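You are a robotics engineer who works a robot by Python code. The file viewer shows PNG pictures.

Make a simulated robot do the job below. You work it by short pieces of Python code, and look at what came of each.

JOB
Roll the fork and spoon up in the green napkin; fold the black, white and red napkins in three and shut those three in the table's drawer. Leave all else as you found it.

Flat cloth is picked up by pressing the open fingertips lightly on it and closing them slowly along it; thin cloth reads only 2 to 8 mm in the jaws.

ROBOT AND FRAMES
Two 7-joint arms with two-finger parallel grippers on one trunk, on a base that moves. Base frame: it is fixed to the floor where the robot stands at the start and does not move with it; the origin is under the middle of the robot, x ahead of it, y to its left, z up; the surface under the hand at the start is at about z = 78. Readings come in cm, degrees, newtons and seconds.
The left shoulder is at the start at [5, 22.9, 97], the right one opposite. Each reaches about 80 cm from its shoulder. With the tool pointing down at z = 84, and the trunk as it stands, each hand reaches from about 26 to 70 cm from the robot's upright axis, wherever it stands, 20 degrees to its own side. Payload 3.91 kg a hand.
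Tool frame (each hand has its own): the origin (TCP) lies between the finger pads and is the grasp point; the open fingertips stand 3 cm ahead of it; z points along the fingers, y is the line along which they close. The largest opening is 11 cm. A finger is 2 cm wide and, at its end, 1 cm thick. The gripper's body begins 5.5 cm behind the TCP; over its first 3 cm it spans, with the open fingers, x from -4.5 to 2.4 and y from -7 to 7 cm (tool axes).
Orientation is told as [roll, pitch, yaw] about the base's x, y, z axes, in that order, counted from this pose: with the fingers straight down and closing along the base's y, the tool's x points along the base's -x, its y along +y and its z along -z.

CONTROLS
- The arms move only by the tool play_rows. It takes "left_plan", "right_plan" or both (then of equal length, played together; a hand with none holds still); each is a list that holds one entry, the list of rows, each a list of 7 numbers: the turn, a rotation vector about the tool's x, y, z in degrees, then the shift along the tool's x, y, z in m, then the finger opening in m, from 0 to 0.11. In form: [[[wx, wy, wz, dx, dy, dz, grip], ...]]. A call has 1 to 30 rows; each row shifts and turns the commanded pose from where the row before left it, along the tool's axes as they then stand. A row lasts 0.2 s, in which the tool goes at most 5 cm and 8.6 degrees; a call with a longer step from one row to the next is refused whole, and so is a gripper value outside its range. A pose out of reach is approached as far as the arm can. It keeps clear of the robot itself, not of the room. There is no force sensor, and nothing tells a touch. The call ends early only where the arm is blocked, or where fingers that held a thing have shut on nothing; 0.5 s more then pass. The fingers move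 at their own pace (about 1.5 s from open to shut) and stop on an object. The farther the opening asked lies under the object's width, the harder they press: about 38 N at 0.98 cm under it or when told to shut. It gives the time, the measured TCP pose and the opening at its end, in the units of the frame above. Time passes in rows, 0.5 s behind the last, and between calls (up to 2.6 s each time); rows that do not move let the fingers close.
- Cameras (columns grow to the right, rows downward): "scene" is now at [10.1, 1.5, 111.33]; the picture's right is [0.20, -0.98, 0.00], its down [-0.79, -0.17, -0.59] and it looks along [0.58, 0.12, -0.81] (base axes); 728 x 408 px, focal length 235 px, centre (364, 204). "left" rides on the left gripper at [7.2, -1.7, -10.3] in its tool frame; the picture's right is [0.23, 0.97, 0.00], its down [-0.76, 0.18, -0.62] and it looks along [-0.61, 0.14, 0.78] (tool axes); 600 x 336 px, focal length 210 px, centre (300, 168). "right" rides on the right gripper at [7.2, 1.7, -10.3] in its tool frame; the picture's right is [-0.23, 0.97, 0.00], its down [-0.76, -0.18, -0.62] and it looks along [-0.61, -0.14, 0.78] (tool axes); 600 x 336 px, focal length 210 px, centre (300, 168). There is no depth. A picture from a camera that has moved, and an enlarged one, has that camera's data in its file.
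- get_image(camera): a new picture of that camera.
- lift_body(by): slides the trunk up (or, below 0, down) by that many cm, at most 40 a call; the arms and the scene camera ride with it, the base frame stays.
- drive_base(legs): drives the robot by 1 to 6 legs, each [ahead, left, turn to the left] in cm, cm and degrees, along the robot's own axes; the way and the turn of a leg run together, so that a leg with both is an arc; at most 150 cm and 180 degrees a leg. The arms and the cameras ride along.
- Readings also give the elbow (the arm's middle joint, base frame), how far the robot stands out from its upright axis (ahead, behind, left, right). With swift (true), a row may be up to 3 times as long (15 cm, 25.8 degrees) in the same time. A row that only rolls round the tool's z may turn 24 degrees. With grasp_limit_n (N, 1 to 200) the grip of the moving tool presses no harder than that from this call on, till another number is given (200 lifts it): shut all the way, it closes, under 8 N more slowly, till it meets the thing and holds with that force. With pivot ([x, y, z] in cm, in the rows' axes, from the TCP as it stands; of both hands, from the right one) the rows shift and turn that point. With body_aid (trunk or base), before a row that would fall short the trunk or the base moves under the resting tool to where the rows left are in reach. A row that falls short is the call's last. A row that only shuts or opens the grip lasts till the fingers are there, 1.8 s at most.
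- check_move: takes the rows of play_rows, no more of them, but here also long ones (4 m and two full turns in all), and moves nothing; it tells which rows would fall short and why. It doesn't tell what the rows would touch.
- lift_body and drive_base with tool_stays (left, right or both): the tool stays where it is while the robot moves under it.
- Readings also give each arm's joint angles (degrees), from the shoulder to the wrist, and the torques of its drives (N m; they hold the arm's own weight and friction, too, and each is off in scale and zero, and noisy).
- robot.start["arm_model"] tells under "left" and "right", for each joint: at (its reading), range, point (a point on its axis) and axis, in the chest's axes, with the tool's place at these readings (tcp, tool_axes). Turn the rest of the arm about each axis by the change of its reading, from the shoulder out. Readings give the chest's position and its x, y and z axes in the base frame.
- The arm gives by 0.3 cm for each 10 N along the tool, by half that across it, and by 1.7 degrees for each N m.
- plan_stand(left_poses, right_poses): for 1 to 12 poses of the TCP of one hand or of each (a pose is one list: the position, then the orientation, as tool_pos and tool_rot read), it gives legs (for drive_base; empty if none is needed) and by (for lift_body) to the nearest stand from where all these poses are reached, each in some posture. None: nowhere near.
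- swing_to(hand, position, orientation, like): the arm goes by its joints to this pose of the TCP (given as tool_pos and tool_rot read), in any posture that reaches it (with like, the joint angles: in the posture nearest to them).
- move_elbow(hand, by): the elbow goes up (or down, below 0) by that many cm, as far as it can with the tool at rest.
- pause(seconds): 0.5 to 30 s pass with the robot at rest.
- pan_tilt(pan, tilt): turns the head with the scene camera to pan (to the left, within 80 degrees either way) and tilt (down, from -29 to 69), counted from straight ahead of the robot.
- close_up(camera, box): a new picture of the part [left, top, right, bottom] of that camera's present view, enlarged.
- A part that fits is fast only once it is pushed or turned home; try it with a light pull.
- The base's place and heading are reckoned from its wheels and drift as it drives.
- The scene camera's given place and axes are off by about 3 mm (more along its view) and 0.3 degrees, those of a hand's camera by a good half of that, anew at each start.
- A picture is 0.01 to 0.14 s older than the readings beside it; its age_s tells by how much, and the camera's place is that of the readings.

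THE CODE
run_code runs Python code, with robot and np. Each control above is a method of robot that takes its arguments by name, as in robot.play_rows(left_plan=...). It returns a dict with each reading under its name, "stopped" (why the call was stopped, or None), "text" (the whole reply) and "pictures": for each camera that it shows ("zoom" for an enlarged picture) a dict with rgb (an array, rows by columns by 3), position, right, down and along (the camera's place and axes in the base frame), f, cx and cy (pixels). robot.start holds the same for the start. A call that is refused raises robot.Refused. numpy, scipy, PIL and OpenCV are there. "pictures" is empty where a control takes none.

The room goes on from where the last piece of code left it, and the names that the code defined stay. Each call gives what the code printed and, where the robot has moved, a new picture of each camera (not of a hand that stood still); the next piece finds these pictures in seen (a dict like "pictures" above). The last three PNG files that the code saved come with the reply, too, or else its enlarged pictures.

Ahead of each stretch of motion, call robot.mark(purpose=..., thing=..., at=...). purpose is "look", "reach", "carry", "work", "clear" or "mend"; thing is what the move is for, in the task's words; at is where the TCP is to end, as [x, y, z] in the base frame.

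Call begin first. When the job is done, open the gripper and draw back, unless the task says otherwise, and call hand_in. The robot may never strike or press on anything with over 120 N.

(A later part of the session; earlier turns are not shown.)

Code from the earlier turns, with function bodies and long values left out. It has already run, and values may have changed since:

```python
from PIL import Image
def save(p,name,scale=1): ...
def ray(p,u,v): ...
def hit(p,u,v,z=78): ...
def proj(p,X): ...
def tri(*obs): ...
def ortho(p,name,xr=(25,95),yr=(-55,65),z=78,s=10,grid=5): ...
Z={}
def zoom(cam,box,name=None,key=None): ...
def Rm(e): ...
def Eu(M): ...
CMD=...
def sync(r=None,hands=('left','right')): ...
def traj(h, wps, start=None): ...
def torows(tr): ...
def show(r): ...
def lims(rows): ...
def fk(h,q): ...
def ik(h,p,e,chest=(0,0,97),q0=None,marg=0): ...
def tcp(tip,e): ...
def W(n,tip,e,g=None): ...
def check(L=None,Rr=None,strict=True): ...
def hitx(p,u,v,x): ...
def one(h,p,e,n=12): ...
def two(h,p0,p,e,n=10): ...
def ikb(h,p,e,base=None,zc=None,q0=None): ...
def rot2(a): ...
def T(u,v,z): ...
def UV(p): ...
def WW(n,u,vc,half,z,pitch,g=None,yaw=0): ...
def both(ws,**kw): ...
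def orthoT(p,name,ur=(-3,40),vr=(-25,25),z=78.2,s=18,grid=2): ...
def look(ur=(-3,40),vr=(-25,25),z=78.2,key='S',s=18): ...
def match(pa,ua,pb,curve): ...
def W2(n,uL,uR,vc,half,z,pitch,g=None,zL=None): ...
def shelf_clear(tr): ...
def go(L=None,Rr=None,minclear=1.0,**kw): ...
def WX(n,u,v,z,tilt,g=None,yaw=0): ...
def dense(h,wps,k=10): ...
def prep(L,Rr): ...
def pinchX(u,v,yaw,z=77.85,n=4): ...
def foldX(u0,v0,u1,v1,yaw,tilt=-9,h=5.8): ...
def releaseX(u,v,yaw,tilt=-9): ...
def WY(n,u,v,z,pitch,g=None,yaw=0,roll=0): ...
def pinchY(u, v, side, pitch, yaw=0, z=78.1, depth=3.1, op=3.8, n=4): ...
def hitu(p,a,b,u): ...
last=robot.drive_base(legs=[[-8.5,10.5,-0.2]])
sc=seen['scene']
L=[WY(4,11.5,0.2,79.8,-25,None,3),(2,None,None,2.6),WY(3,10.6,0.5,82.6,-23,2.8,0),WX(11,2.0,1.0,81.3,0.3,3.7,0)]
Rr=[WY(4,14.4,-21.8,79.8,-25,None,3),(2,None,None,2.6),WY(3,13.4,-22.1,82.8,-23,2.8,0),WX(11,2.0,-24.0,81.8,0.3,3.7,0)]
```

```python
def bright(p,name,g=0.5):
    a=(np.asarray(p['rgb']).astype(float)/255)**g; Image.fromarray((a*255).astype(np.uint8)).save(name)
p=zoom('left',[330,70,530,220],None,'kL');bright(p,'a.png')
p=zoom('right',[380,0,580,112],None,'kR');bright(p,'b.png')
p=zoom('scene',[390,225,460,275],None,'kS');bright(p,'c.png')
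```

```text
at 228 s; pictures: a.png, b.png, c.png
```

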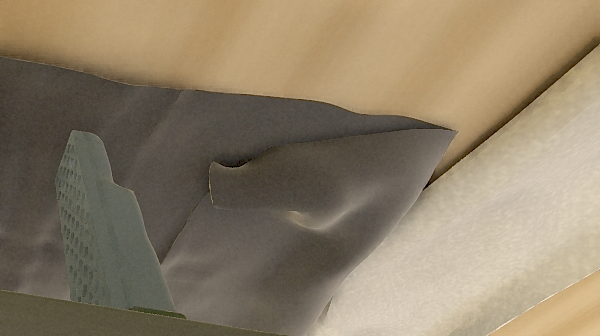

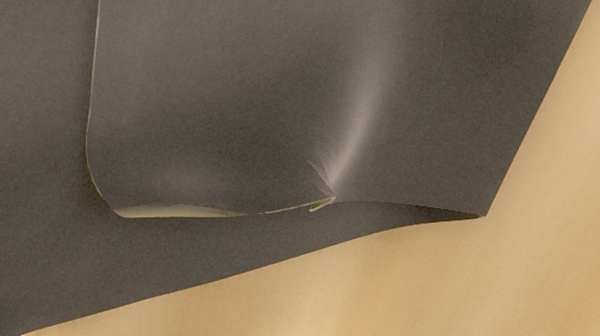

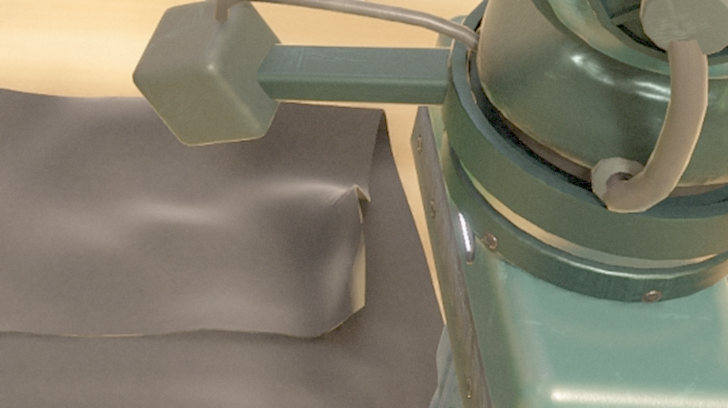

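```python
Lp=seen['left'];Rp=seen['right']
cL=UV(hit(Lp,287,93,78.25));cR=UV(hit(Rp,290,140,78.25))
uL=UV(hit(Lp,283,122,78.25))[0];uR=UV(hit(Rp,285,112,78.25))[0];print(cL,cR,uL,uR,'fold ends',UV(hit(Lp,499,128,78.7)),UV(hit(Rp,542,71,78.7)),'table edge',UV(hit(Lp,274,90,78)),UV(hit(Rp,268,110,78)))
uL+=0.2;uR+=0.2
robot.mark(purpose='reach',thing='black napkin',at=list(T(uR+1.5,cR[1]+2.2,81.2)))
go(pinchX(uL,cL[1]-2.2,0),pinchX(uR,cR[1]+2.2,0),grasp_limit_n=30)
p=zoom('left',[200,50,560,250]);bright(p,'a.png',.6);p=zoom('right',[220,0,600,212]);bright(p,'b.png',.6)
```

```text
[ 0.7  2.8 78.2] [  0.6 -26.3  78.2] 0.8 0.8 fold ends [18.8  4.  78.7] [ 20.3 -24.6  78.7] table edge [-0.4  2.7 78. ] [ -0.6 -23.1  78. ]
t 241.1 stopped None
  left [39.0, 7.51, 81.3] [0.2, 0.1, -87.6] w 0.2 | cmd [39.07  7.5  80.85] [  0.    0.  -87.7] | q [92.7, 34.0, -110.7, 109.5, 85.4, -71.2, -14.3]
  right [40.11, -17.04, 81.25] [0.3, 0.2, -87.7] w 0.2 | cmd [ 40.07 -17.18  80.85] [  0.    0.  -87.7] | q [74.0, 38.7, -88.4, 110.2, -104.8, 86.1, -18.1]
at 241 s; pictures: scene, right, left, a.png, b.png
```

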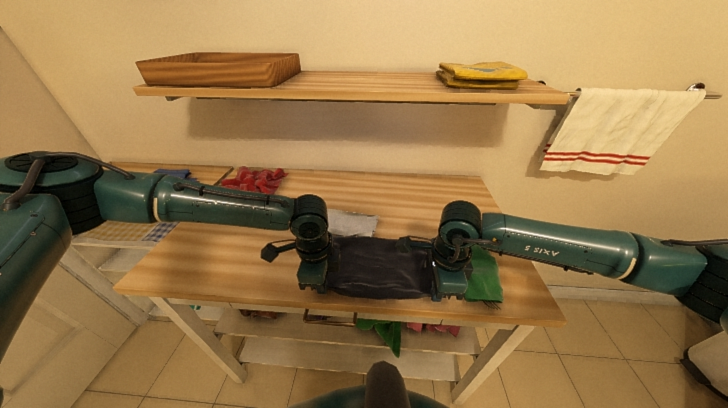

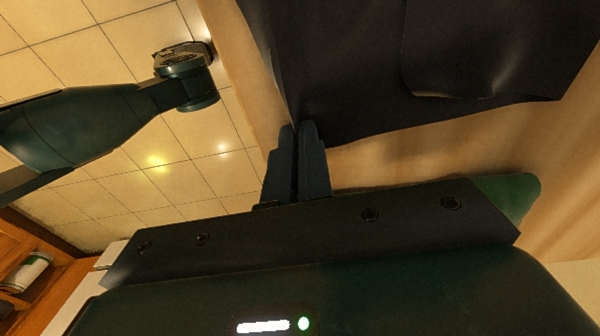

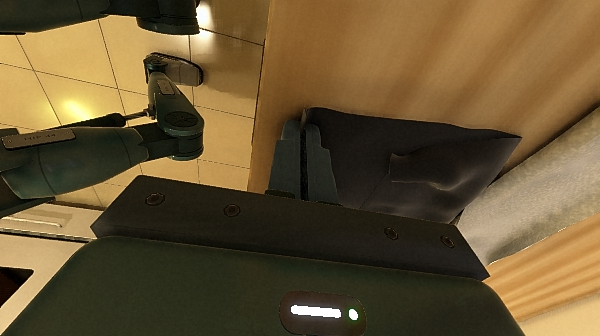

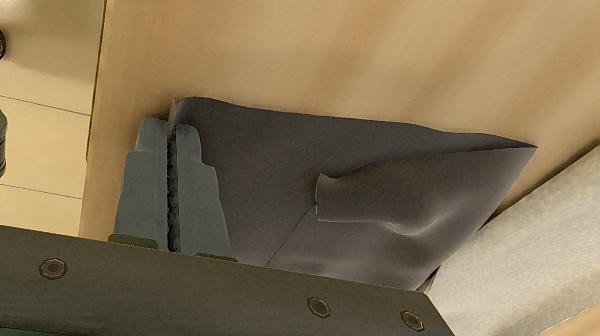

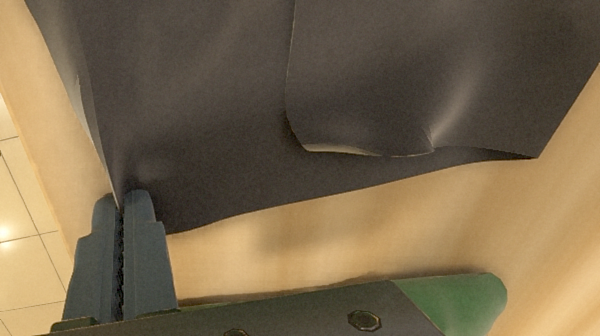

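```python
Lp=seen['left'];Rp=seen['right']
fL=UV(hit(Lp,522,138,78.7));fR=UV(hit(Rp,560,99,78.7));print('fold',fL,fR,'A edge',UV(hit(Lp,378,195,78.5)),UV(hit(Rp,401,60,78.5)))
u0L,v0L=uL+1.5,cL[1]-2.2;u0R,v0R=uR+1.5,cR[1]+2.2
u1L,u1R=fL[0]-3.7,fR[0]-3.9
dv=0.5*((fL[1]-cL[1])+(fR[1]-cR[1]))*0.8
print(u1L,u1R,dv)
robot.mark(purpose='work',thing='black napkin',at=list(T(u1R,v0R+dv,83)))
go(foldX(u0L,v0L,u1L,v0L+dv,2,-12),foldX(u0R,v0R,u1R,v0R+dv,2,-12))
look(ur=(-5,34),vr=(-36,12))
```

```text
fold [18.1  4.1 78.7] [ 19.1 -25.   78.7] A edge [10.8 -3.7 78.5] [  9.3 -20.5  78.5]
14.400000000000002 15.200000000000001 1.0400000000000003
t 245.1 stopped None
  left [51.46, 9.14, 83.01] [-12.0, 0.1, -85.9] w 0.2 | cmd [51.54  9.06 82.93] [-12.    0.  -85.7] | q [89.4, 20.0, -105.5, 64.8, 104.9, -84.1, -45.8]
  right [53.51, -15.51, 83.09] [-12.0, 0.1, -85.8] w 0.2 | cmd [ 53.34 -15.58  82.93] [-12.    0.  -85.7] | q [79.2, 17.7, -85.6, 60.1, -91.7, 94.9, -49.5]
at 245 s; pictures: scene, right, left, a.png, b.png
```

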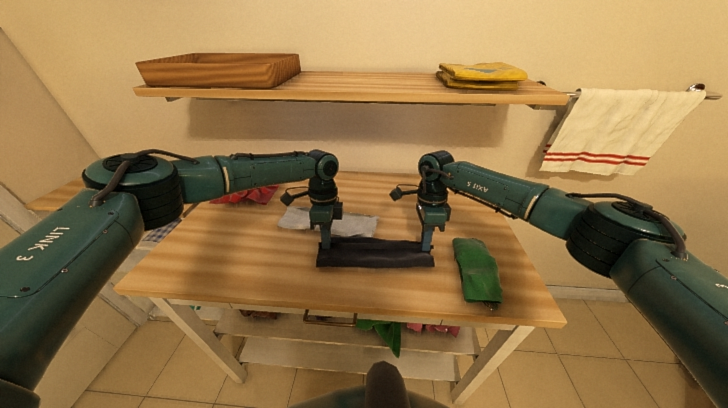

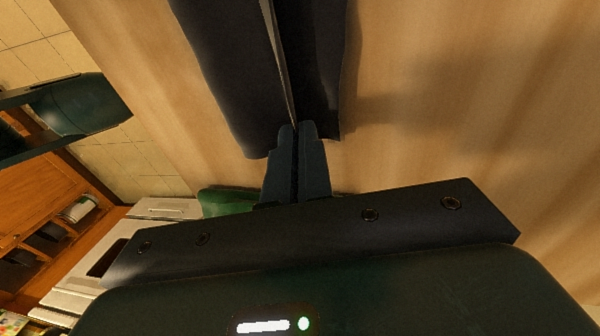

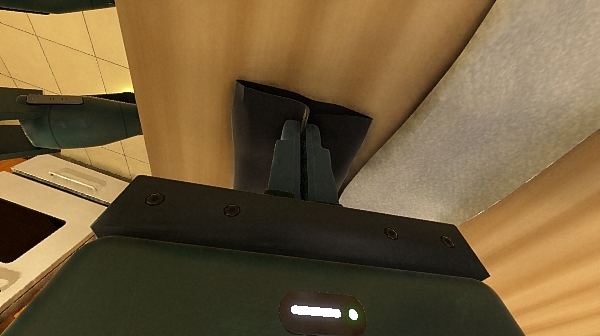

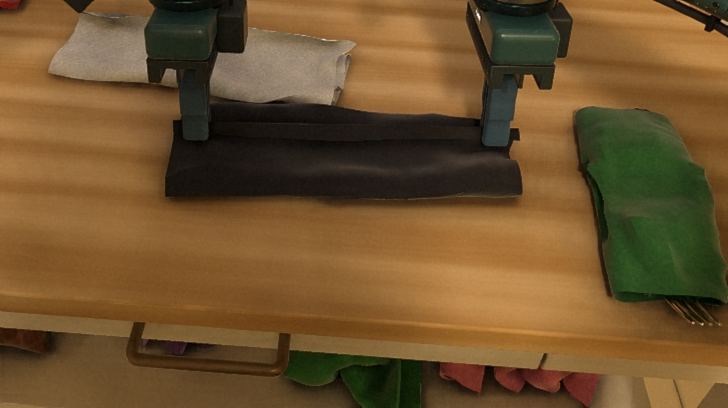

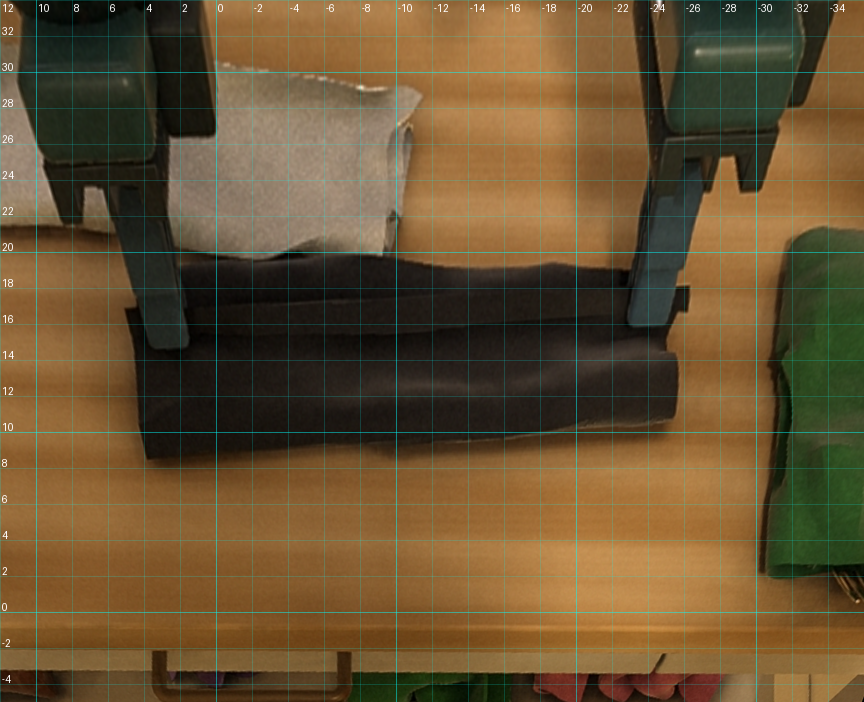

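```python
def releaseX(u,v,yaw,tilt=-12):
    return [WX(1,u+0.1,v,79.8,tilt,None,yaw),WX(3,u+1.2,v,79.9,tilt+3,2.6,yaw),WX(3,u+3.0,v,80.6,-3,2.8,yaw),WX(5,u+1.5,v,86,10,3.0,yaw+10)]
robot.mark(purpose='clear',thing='black napkin',at=list(T(u1R+1.5,v0R+dv,89)))
go(releaseX(u1L,v0L+dv,2),releaseX(u1R,v0R+dv,2))
p=look(ur=(-5,34),vr=(-36,12)); bright(p,'a.png',.6)
```

```text
t 248.2 stopped None
  left [51.79, 9.09, 88.95] [10.1, -0.2, -75.7] w 2.93 | cmd [51.92  8.95 88.95] [ 10.    0.  -75.7] | q [99.8, 28.3, -107.7, 88.4, 89.4, -73.9, -17.9]
  right [53.75, -15.64, 88.98] [10.1, -0.1, -75.8] w 2.84 | cmd [ 53.71 -15.7   88.95] [ 10.    0.  -75.7] | q [84.1, 29.7, -85.0, 86.3, -102.4, 84.5, -45.2]
at 248 s; pictures: scene, right, left, b.png, a.png
```

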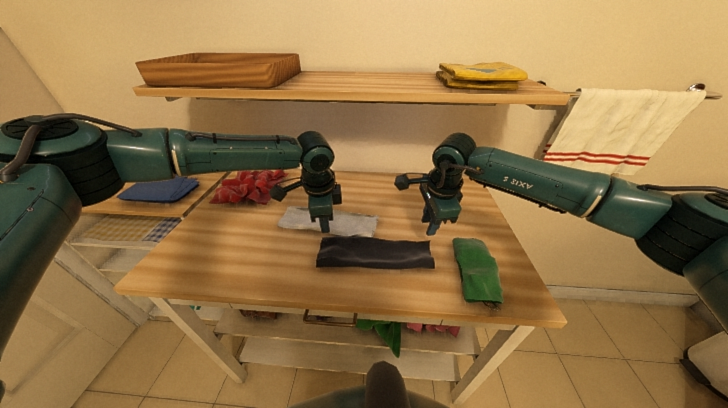

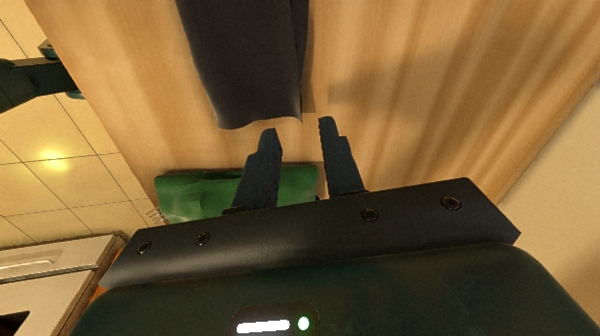

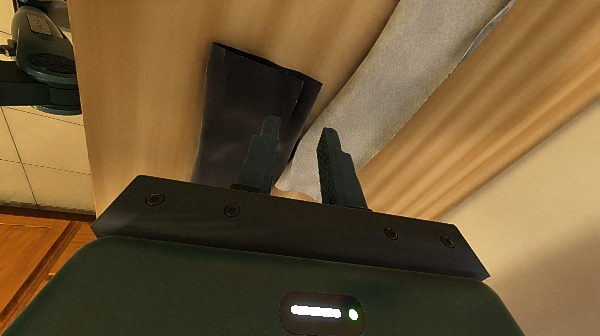

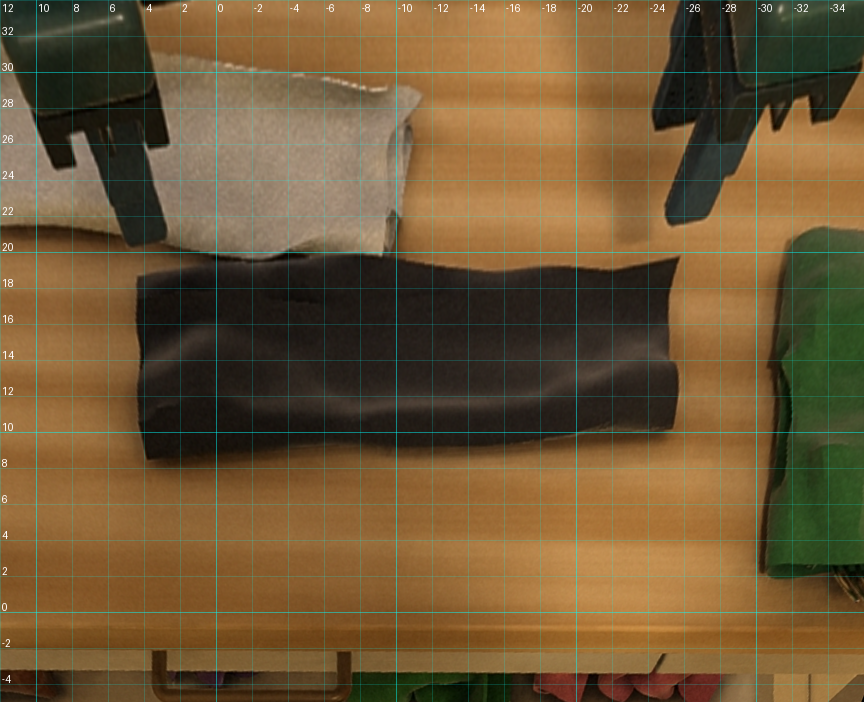

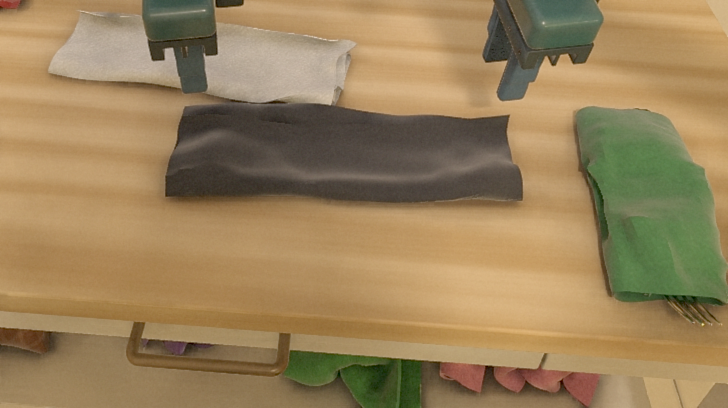

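```python
print(UV([*last['robot x, y, heading'][:2],0]))
robot.mark(purpose='reach',thing='red napkin',at=[60,50,89])
last=robot.drive_base(legs=[[8.3,42,0.2]]); sync(); show(last); print(last['robot x, y, heading'],UV([*last['robot x, y, heading'][:2],0]))
p=look(ur=(24,58),vr=(18,54),key='B')
```

```text
[-38.6 -11.3   0. ]
t 252.4 stopped None
  left [58.37, 50.21, 88.91] [9.9, -0.2, -75.6] w 2.93 | cmd [58.37 50.21 88.91] [  9.9  -0.2 -75.6] | q [99.7, 28.2, -107.6, 88.3, 89.5, -73.9, -18.1]
  right [60.37, 25.58, 88.98] [10.0, 0.0, -75.7] w 2.84 | cmd [60.37 25.58 88.98] [ 10.    0.  -75.7] | q [84.1, 29.6, -85.1, 86.1, -102.3, 84.6, -45.3]
[5.67, 35.13, 2.4] [-29.8  29.5   0. ]
at 252 s; pictures: scene, right, left, a.png, b.png
```

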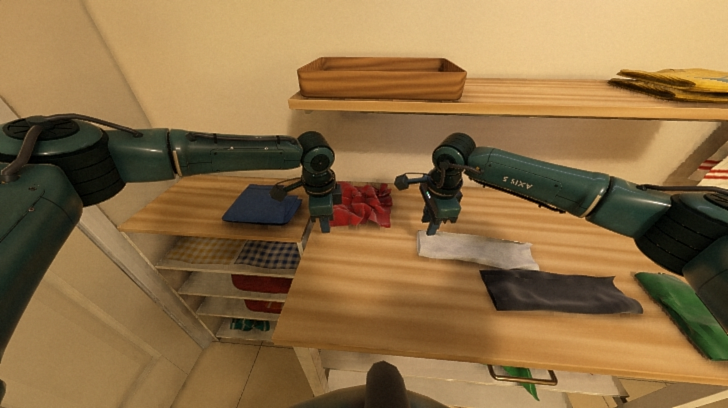

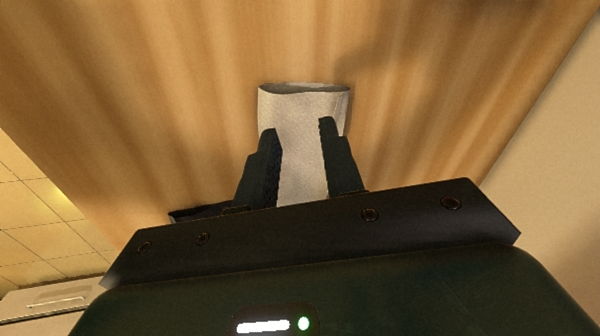

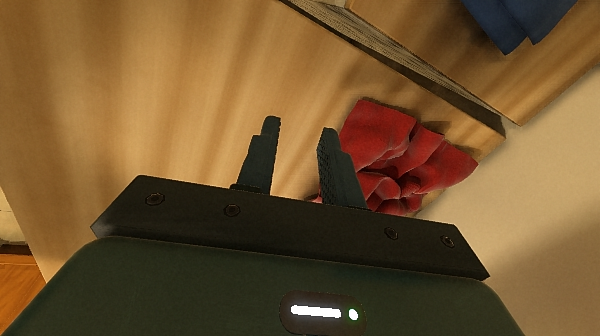

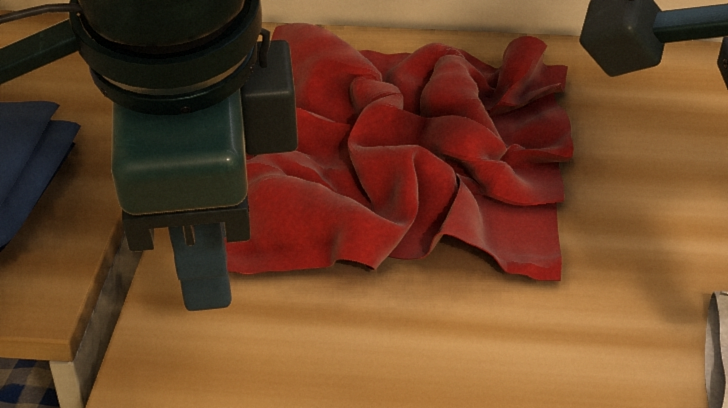

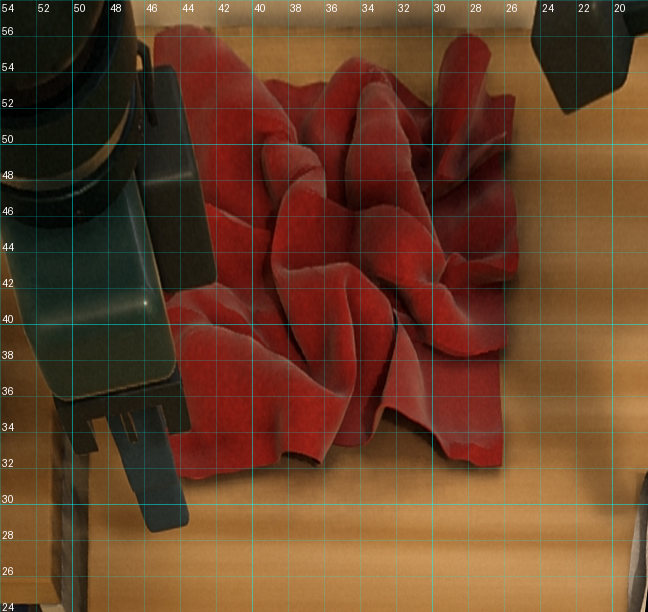

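```python
cL=UV(hit(seen['left'],360,99,78.3)); print(cL,UV(hit(seen['left'],416,117,78.8)))
robot.mark(purpose='reach',thing='red napkin',at=list(T(31,27,84.5)))
L=[WY(6,26.5,44,84,-12,3.4,-38),WY(7,31.0,cL[1]-1.0,81.5,-19,3.8,0)]
Rr=[WY(6,27,22,84,-12,3.4,-38),WY(7,31.0,27.2,81.5,-19,3.8,0)]
go(L,Rr)
zoom('right',[200,20,440,200],'a.png','bR'); zoom('left',[160,20,400,200],'b.png','bL'); zoom('scene',[300,170,420,250],'c.png','B')
```

```text
[31.7 45.  78.3] [39.4 45.9 78.8]
t 256.0 stopped None
  left [64.77, 51.98, 84.32] [0.1, -19.0, 2.3] w 3.83 | cmd [64.83 51.97 84.34] [  0.  -19.    2.3] | q [93.4, 26.1, -109.5, 77.4, 80.8, -61.6, 55.8]
  right [65.43, 35.16, 84.25] [0.1, -19.0, 2.3] w 3.74 | cmd [65.51 35.18 84.34] [  0.  -19.    2.3] | q [84.3, 10.1, -95.2, 66.4, -109.3, 72.0, -119.3]
at 256 s; pictures: scene, right, left, a.png, b.png, c.png
```

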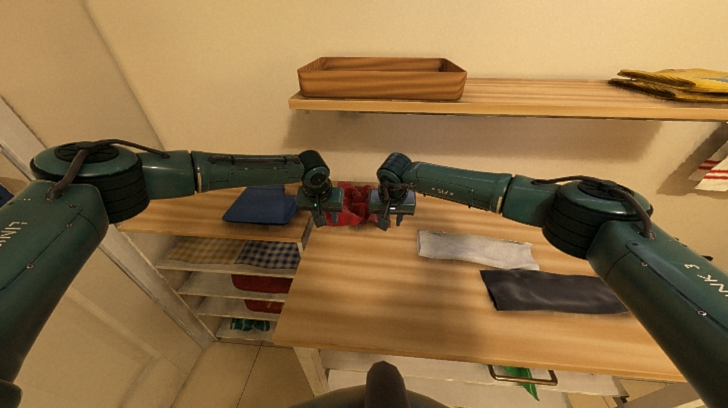

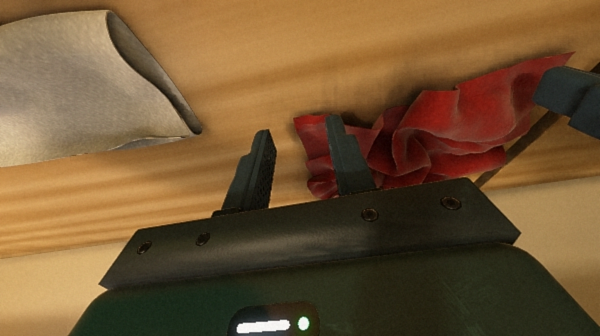

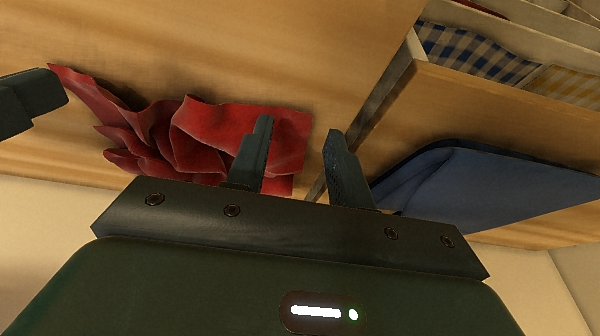

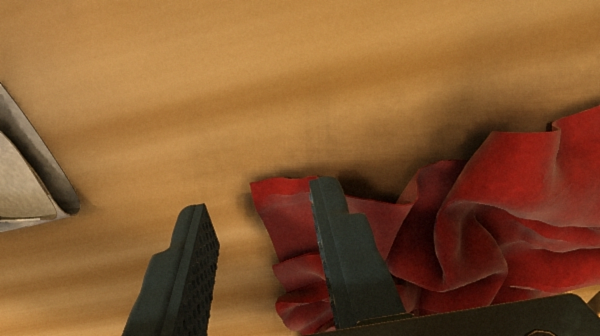

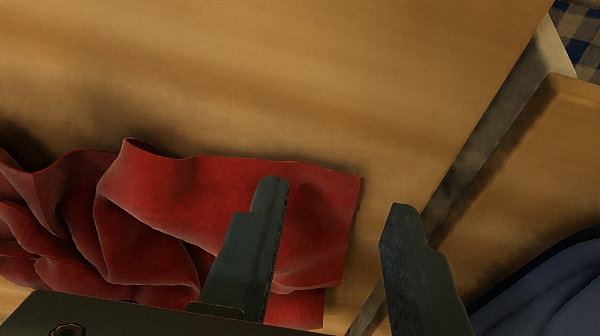

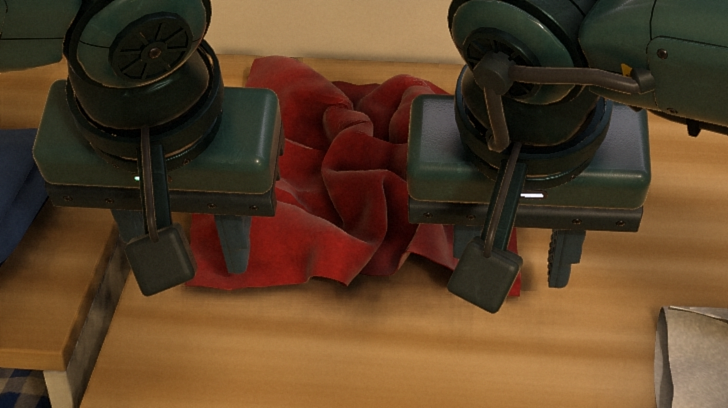

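```python
bR,bL=Z['bR'],Z['bL']
cR=UV(hit(bR,250,183,78.3)); cL=UV(hit(bL,360,176,78.3)); print(cR,UV(hit(bR,264,222,78.3)),cL,UV(hit(bL,352,230,78.3)))
robot.mark(purpose='reach',thing='red napkin',at=list(T(cR[0]+1.9,cR[1]+1.3,81.3)))
L=[WY(2,cL[0]+1.2,cL[1]-0.9,81.2,-19,3.7)]+pinchY(cL[0]+2.0,cL[1]+0.05,1,-18,depth=2.9,op=3.7,z=78.05)
Rr=[WY(2,cR[0]+1.0,cR[1]+1.0,81.2,-19,3.7)]+pinchY(cR[0]+1.8,cR[1]+0.05,-1,-18,depth=2.9,op=3.7,z=78.05)
go(L,Rr,grasp_limit_n=30)
zoom('right',[200,20,440,200],'a.png','bR'); zoom('left',[160,20,400,200],'b.png','bL'); zoom('scene',[300,170,420,250],'c.png','B')
```

```text
[32.3 26.6 78.3] [35.2 26.6 78.3] [32.  45.1 78.3] [35.8 45.7 78.3]
t 260.0 stopped None
  left [67.95, 51.65, 81.49] [-0.4, -18.3, 2.3] w 0.41 | cmd [67.89 51.79 80.9 ] [  0.  -18.    2.3] | q [87.8, 20.2, -107.2, 63.3, 82.6, -59.8, 47.7]
  right [68.48, 36.24, 81.31] [0.2, -18.3, 2.3] w 0.2 | cmd [68.62 36.21 80.9 ] [  0.  -18.    2.3] | q [80.9, 2.2, -95.1, 48.8, -107.7, 68.0, -128.4]
at 260 s; pictures: scene, right, left, a.png, b.png, c.png
```

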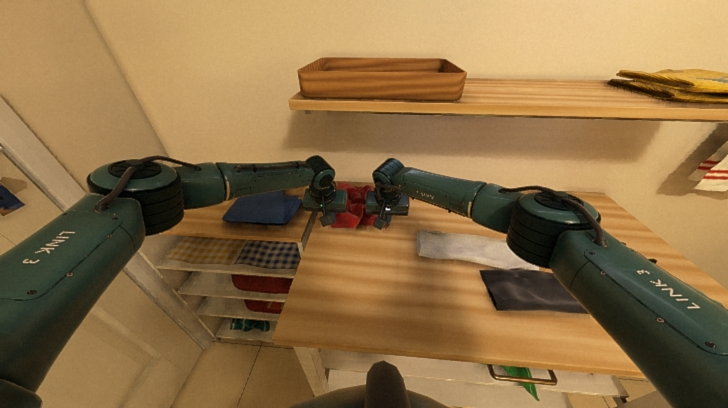

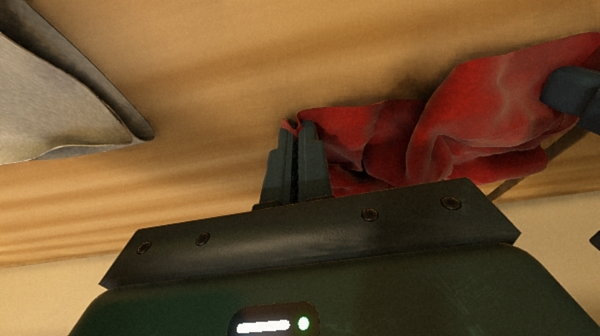

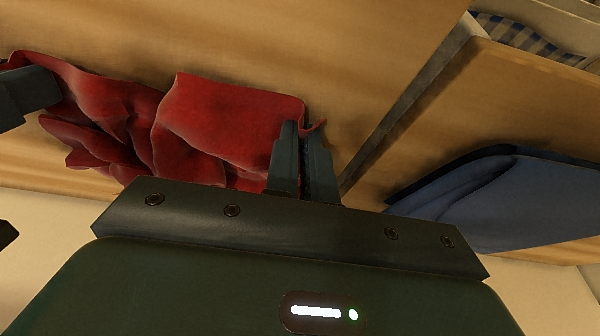

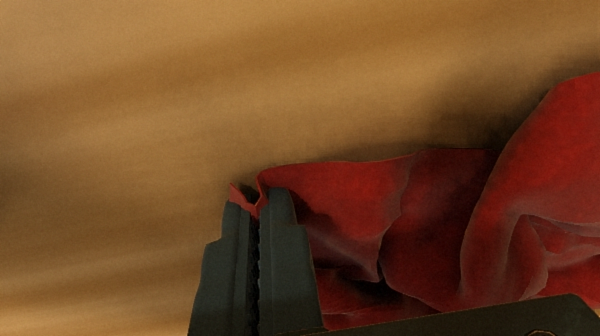

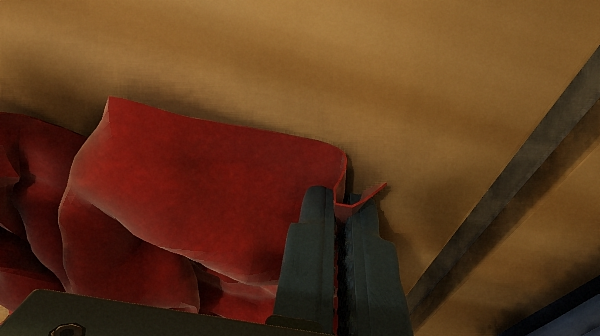

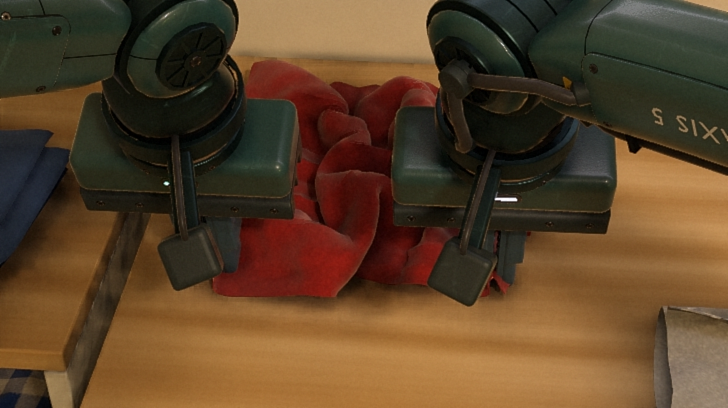

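```python
robot.mark(purpose='carry',thing='red napkin',at=list(T(12,21,113)))
L=[WY(5,31.5,46,83.5,-25),WY(6,26.5,47,95,-40),WY(7,22,46.5,109,-45),WY(5,12,41.5,110.5,-37)]
Rr=[WY(5,31.5,25,83.5,-25),WY(6,26.5,23.8,95,-40),WY(7,22,23.2,109,-45),WY(5,12,18.1,110.5,-37)]
go(L,Rr)
zoom('scene',[200,80,560,340],'a.png','S')
```

```text
t 265.1 stopped None
  left [45.1, 48.68, 112.83] [0.3, -37.0, 2.2] w 0.2 | cmd [ 45.12  48.68 112.9 ] [  0.  -37.    2.3] | q [131.4, 40.1, -93.8, 124.4, 92.1, -87.3, 83.8]
  right [46.03, 25.23, 112.87] [-0.2, -37.1, 2.5] w 0.2 | cmd [ 46.06  25.29 112.9 ] [  0.  -37.    2.3] | q [115.7, 38.9, -76.8, 124.6, -94.0, 100.1, -95.6]
at 266 s; pictures: scene, right, left, a.png
```

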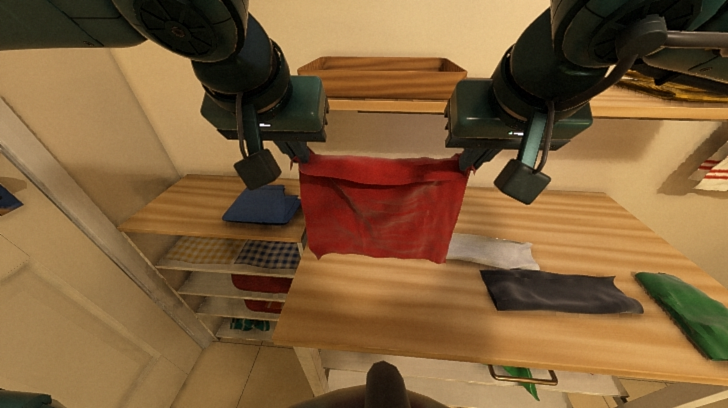

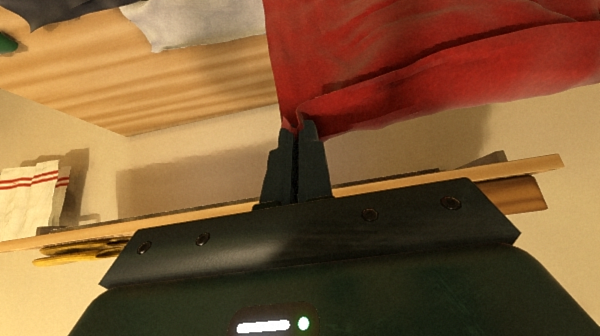

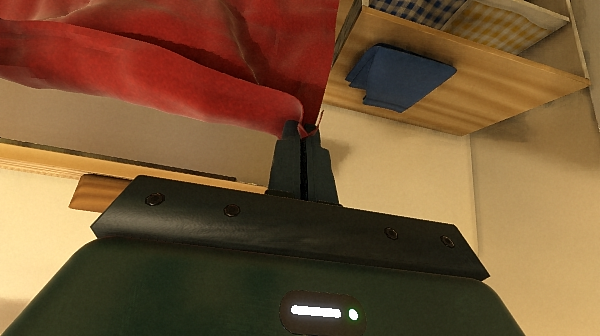

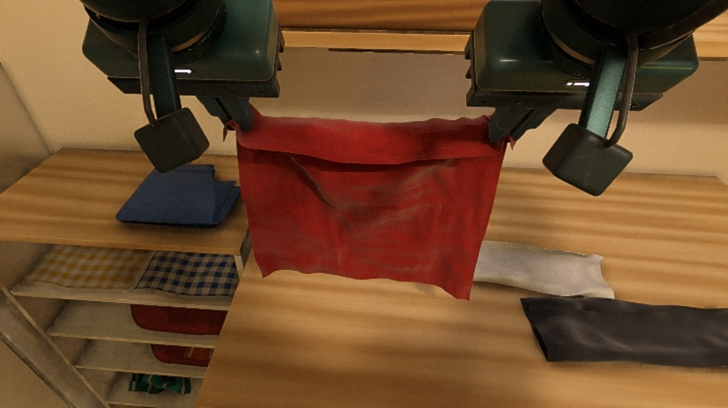

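```python
robot.mark(purpose='carry',thing='red napkin',at=list(T(3,11.5,113)))
last=robot.drive_base(legs=[[-8.8,-6.5,0]]); sync(); print(last['robot x, y, heading'],UV([*last['robot x, y, heading'][:2],0]))
tl=UV(CMD['left']['p']+3*Rm(CMD['left']['e'])[:,2]);tr_=UV(CMD['right']['p']+3*Rm(CMD['right']['e'])[:,2]);print(tl,tr_)
sc=seen['scene'] if False else robot.get_image(camera='scene')['pictures']['scene']
vc=23.0
robot.mark(purpose='work',thing='red napkin',at=list(T(16,vc-12,90)))
both([WW(4,0.3,vc,12.0,108,-33),WW(3,-0.7,vc,12.0,103.5,-27),WW(7,7.8,vc,12.0,94.5,-20),WW(7,16,vc,12.0,87,-18)])
look(ur=(-5,34),vr=(-1,47))
```

```text
[-3.31, 28.19, 2.7] [-39.  23.   0.]
[  3.   34.9 110.5] [  3.   11.5 110.5]
t 274.1 stopped None
  left [50.15, 42.16, 89.82] [-0.4, -18.3, 2.1] w 0.2 | cmd [50.26 42.38 89.85] [  0.  -18.    2.3] | q [100.8, 29.9, -107.9, 94.4, 81.6, -68.5, 66.4]
  right [51.04, 18.51, 89.79] [0.2, -17.9, 2.3] w 0.2 | cmd [51.22 18.4  89.85] [  0.  -18.    2.3] | q [89.4, 32.4, -92.4, 94.9, -106.8, 79.1, -115.2]
at 274 s; pictures: scene, right, left, a.png, b.png
```

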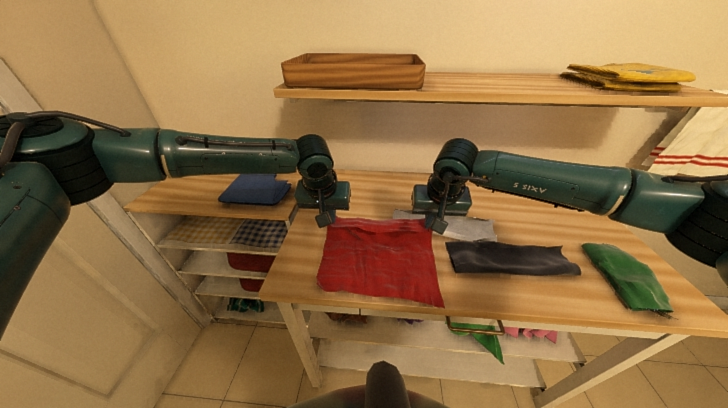

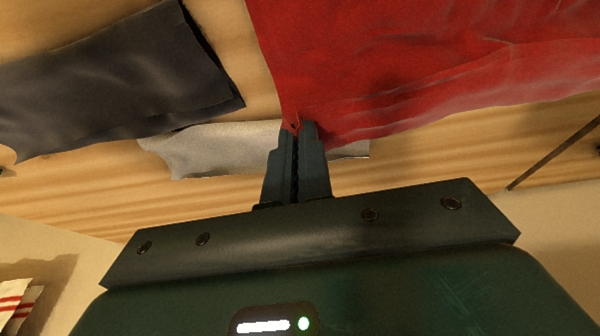

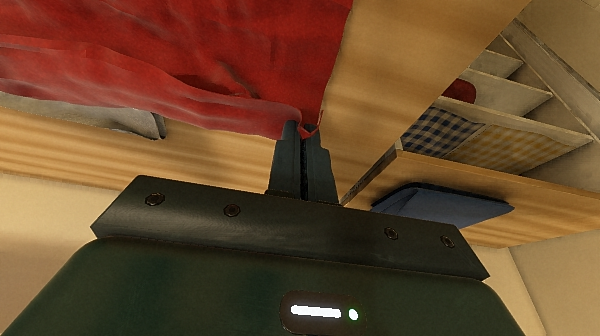

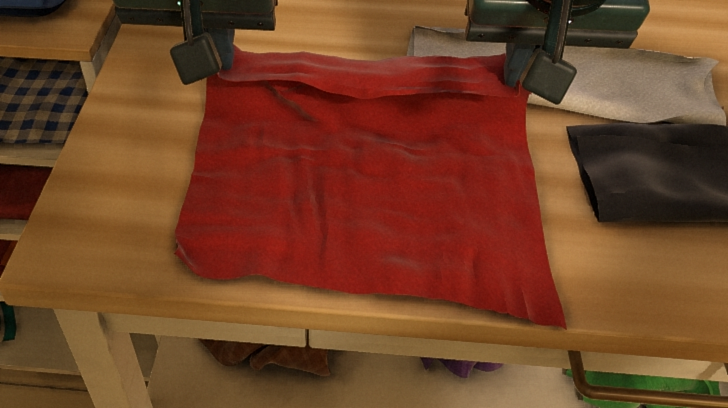

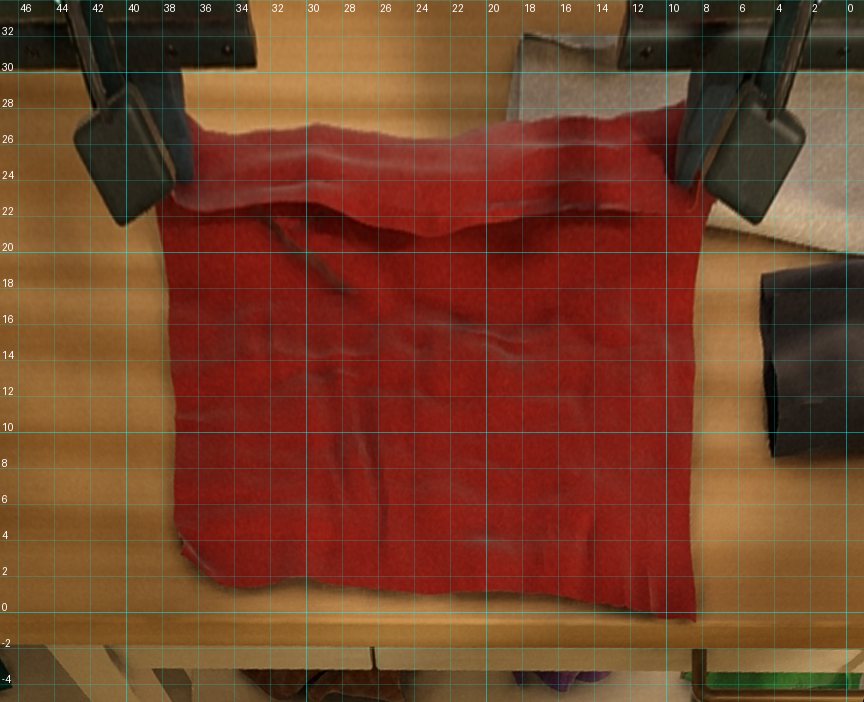

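```python
p=zoom('scene',[305,270,345,300],'c.png')
robot.mark(purpose='work',thing='red napkin',at=list(T(13.6,11.1,82.3)))
L=[WY(4,19.0,34.9,87,-20),WY(4,17.0,34.9,83.5,-24),WY(4,13.9,34.9,79.7,-25)]
Rr=[WY(4,20.6,11.2,87,-20),WY(4,17.2,11.1,83.5,-24),WY(4,13.4,11.1,79.7,-25)]
go(L,Rr)
look(ur=(-5,34),vr=(-1,47))
```

```text
t 277.0 stopped None
  left [47.73, 42.06, 82.34] [-0.3, -24.8, 2.2] w 0.2 | cmd [47.82 42.18 82.42] [  0.  -25.    2.3] | q [95.1, 30.8, -115.0, 102.4, 62.8, -60.9, 82.1]
  right [48.09, 18.48, 82.39] [0.0, -24.9, 2.6] w 0.2 | cmd [48.28 18.38 82.42] [  0.  -25.    2.3] | q [81.9, 35.0, -98.4, 104.4, -124.5, 72.2, -102.8]
at 277 s; pictures: scene, right, left, c.png, a.png, b.png
```

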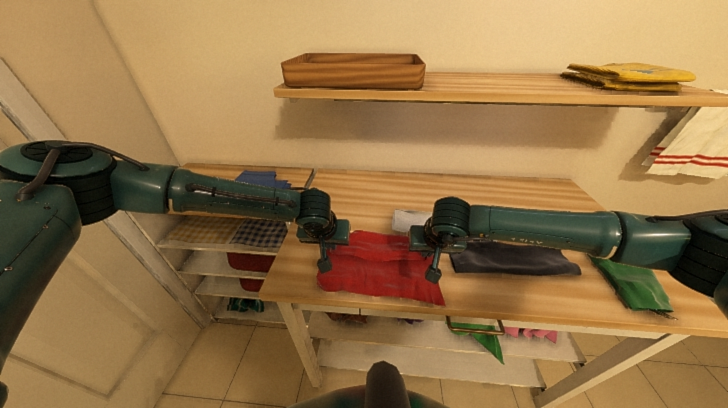

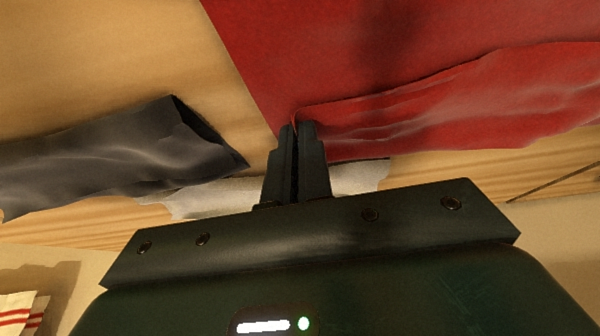

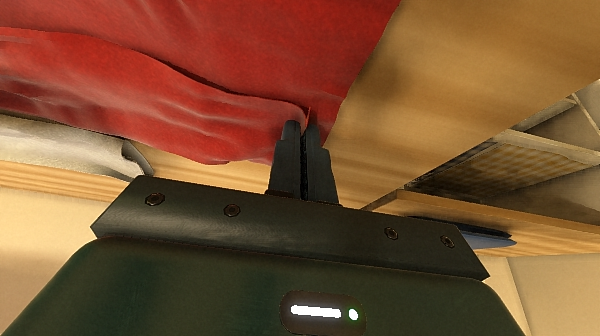

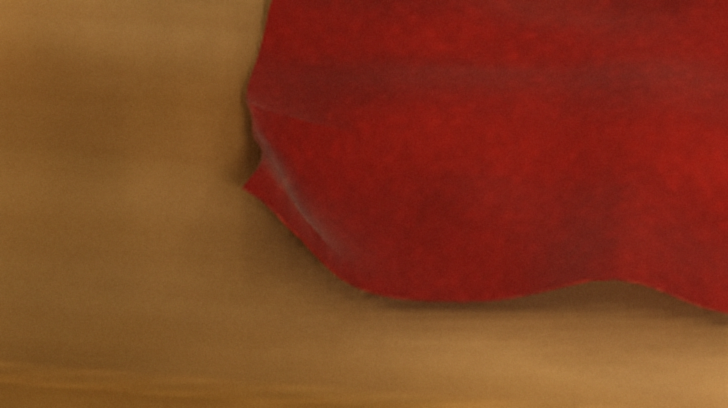

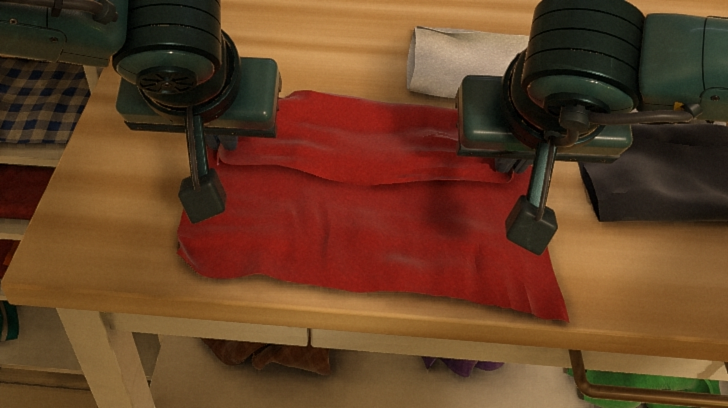

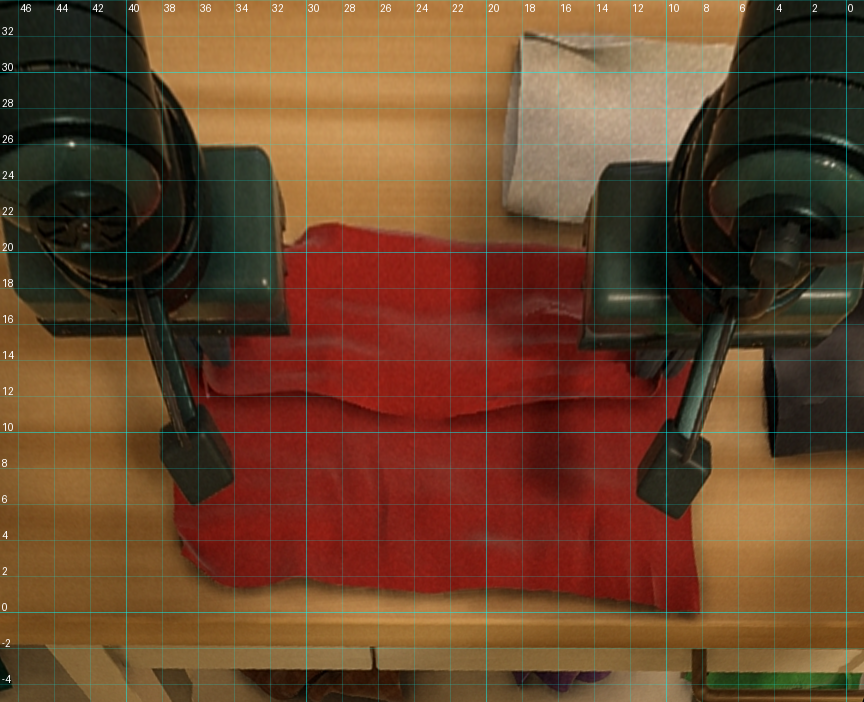

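```python
robot.mark(purpose='reach',thing='red napkin',at=list(T(1.8,11,84.3)))
L=[WY(2,13.9,35.2,79.7,-25,2.6),WY(3,13.0,35.6,82.6,-23,2.8,-3),WX(11,2.6,34.3,81.5,0.3,3.7,-2)]
Rr=[WY(2,13.4,10.8,79.7,-25,2.6),WY(3,12.5,10.4,82.6,-23,2.8,-3),WX(11,1.8,11.0,81.3,0.3,3.7,-2)]
go(L,Rr)
look(ur=(-5,34),vr=(-1,47))
```

```text
t 281.3 stopped None
  left [37.81, 41.11, 84.38] [0.2, 0.1, -90.1] w 3.57 | cmd [37.81 41.18 84.5 ] [  0.3   0.  -89.7] | q [100.7, 31.6, -114.6, 108.6, 92.7, -69.3, -18.3]
  right [37.88, 17.82, 84.32] [0.5, 0.1, -89.9] w 3.57 | cmd [37.94 17.86 84.3 ] [  0.3   0.  -89.7] | q [75.9, 38.0, -85.4, 112.0, -102.3, 90.1, -13.8]
at 281 s; pictures: scene, right, left, a.png, b.png
```

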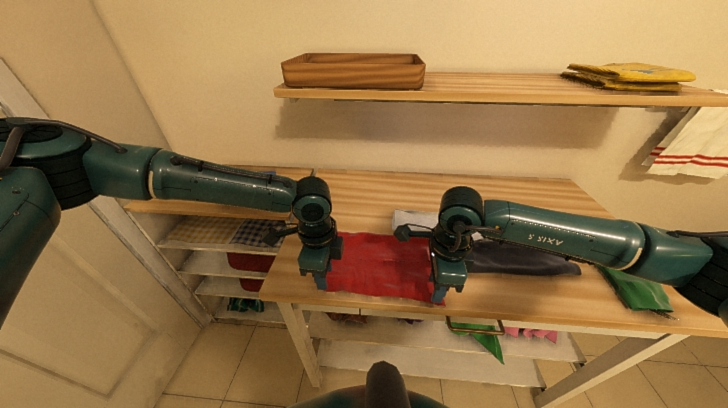

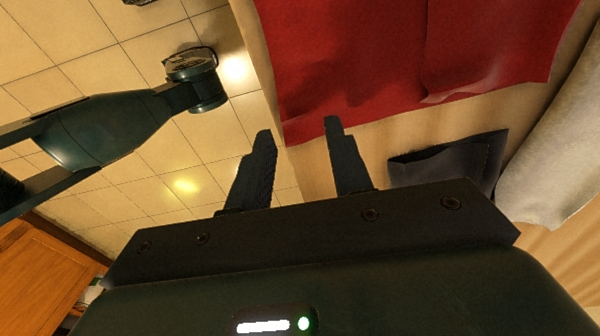

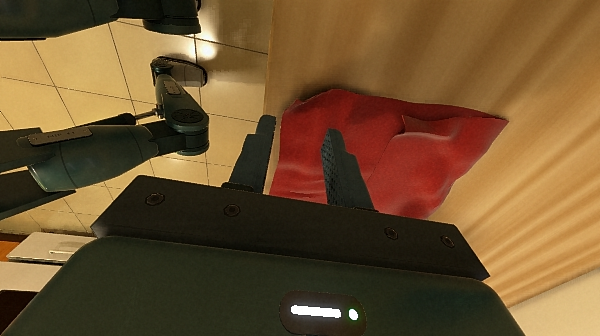

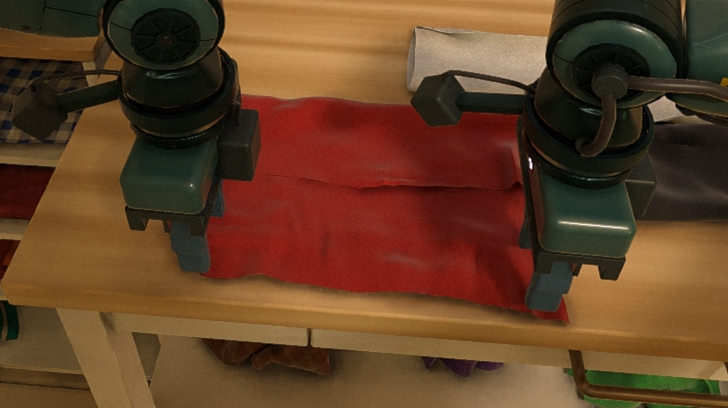

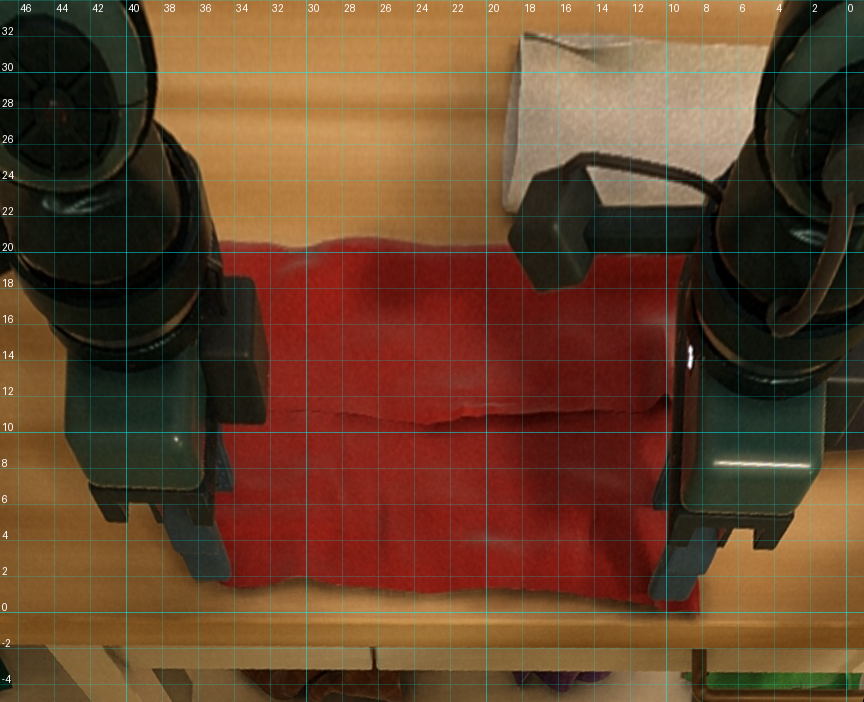

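```python
Lp=seen['left'];Rp=seen['right']
p=zoom('left',[250,65,390,145]);bright(p,'a.png',.7)
p=zoom('right',[220,60,380,170]);bright(p,'b.png',.7)
print('L',[UV(hit(Lp,a,b,78.3)) for a,b in[(282,114),(281,140),(278,165),(332,89)]],'rim',UV(hit(Lp,265,100,77.9)))
print('R',[UV(hit(Rp,a,b,78.25)) for a,b in[(286,147),(280,115),(274,80),(266,40)]],'rim',UV(hit(Rp,272,120,77.9)),UV(hit(Rp,250,65,77.9)))
print('folds',UV(hit(Lp,508,121,78.7)),UV(hit(Rp,548,81,78.7)))
```

```text
L [array([ 1.2, 34.1, 78.3]), array([ 1.5, 31.6, 78.3]), array([ 1.6, 28.7, 78.3]), array([ 4.8, 36.9, 78.3])] rim [-0.3 34.9 77.9]
R [array([-0.3,  8.3, 78.2]), array([ 0.2, 11.5, 78.2]), array([ 0.6, 14.2, 78.2]), array([ 1. , 16.8, 78.2])] rim [-0.7 11.1 77.9] [-0.8 15.6 77.9]
folds [19.9 37.2 78.7] [20.2  8.9 78.7]
at 281 s; pictures: a.png, b.png
```

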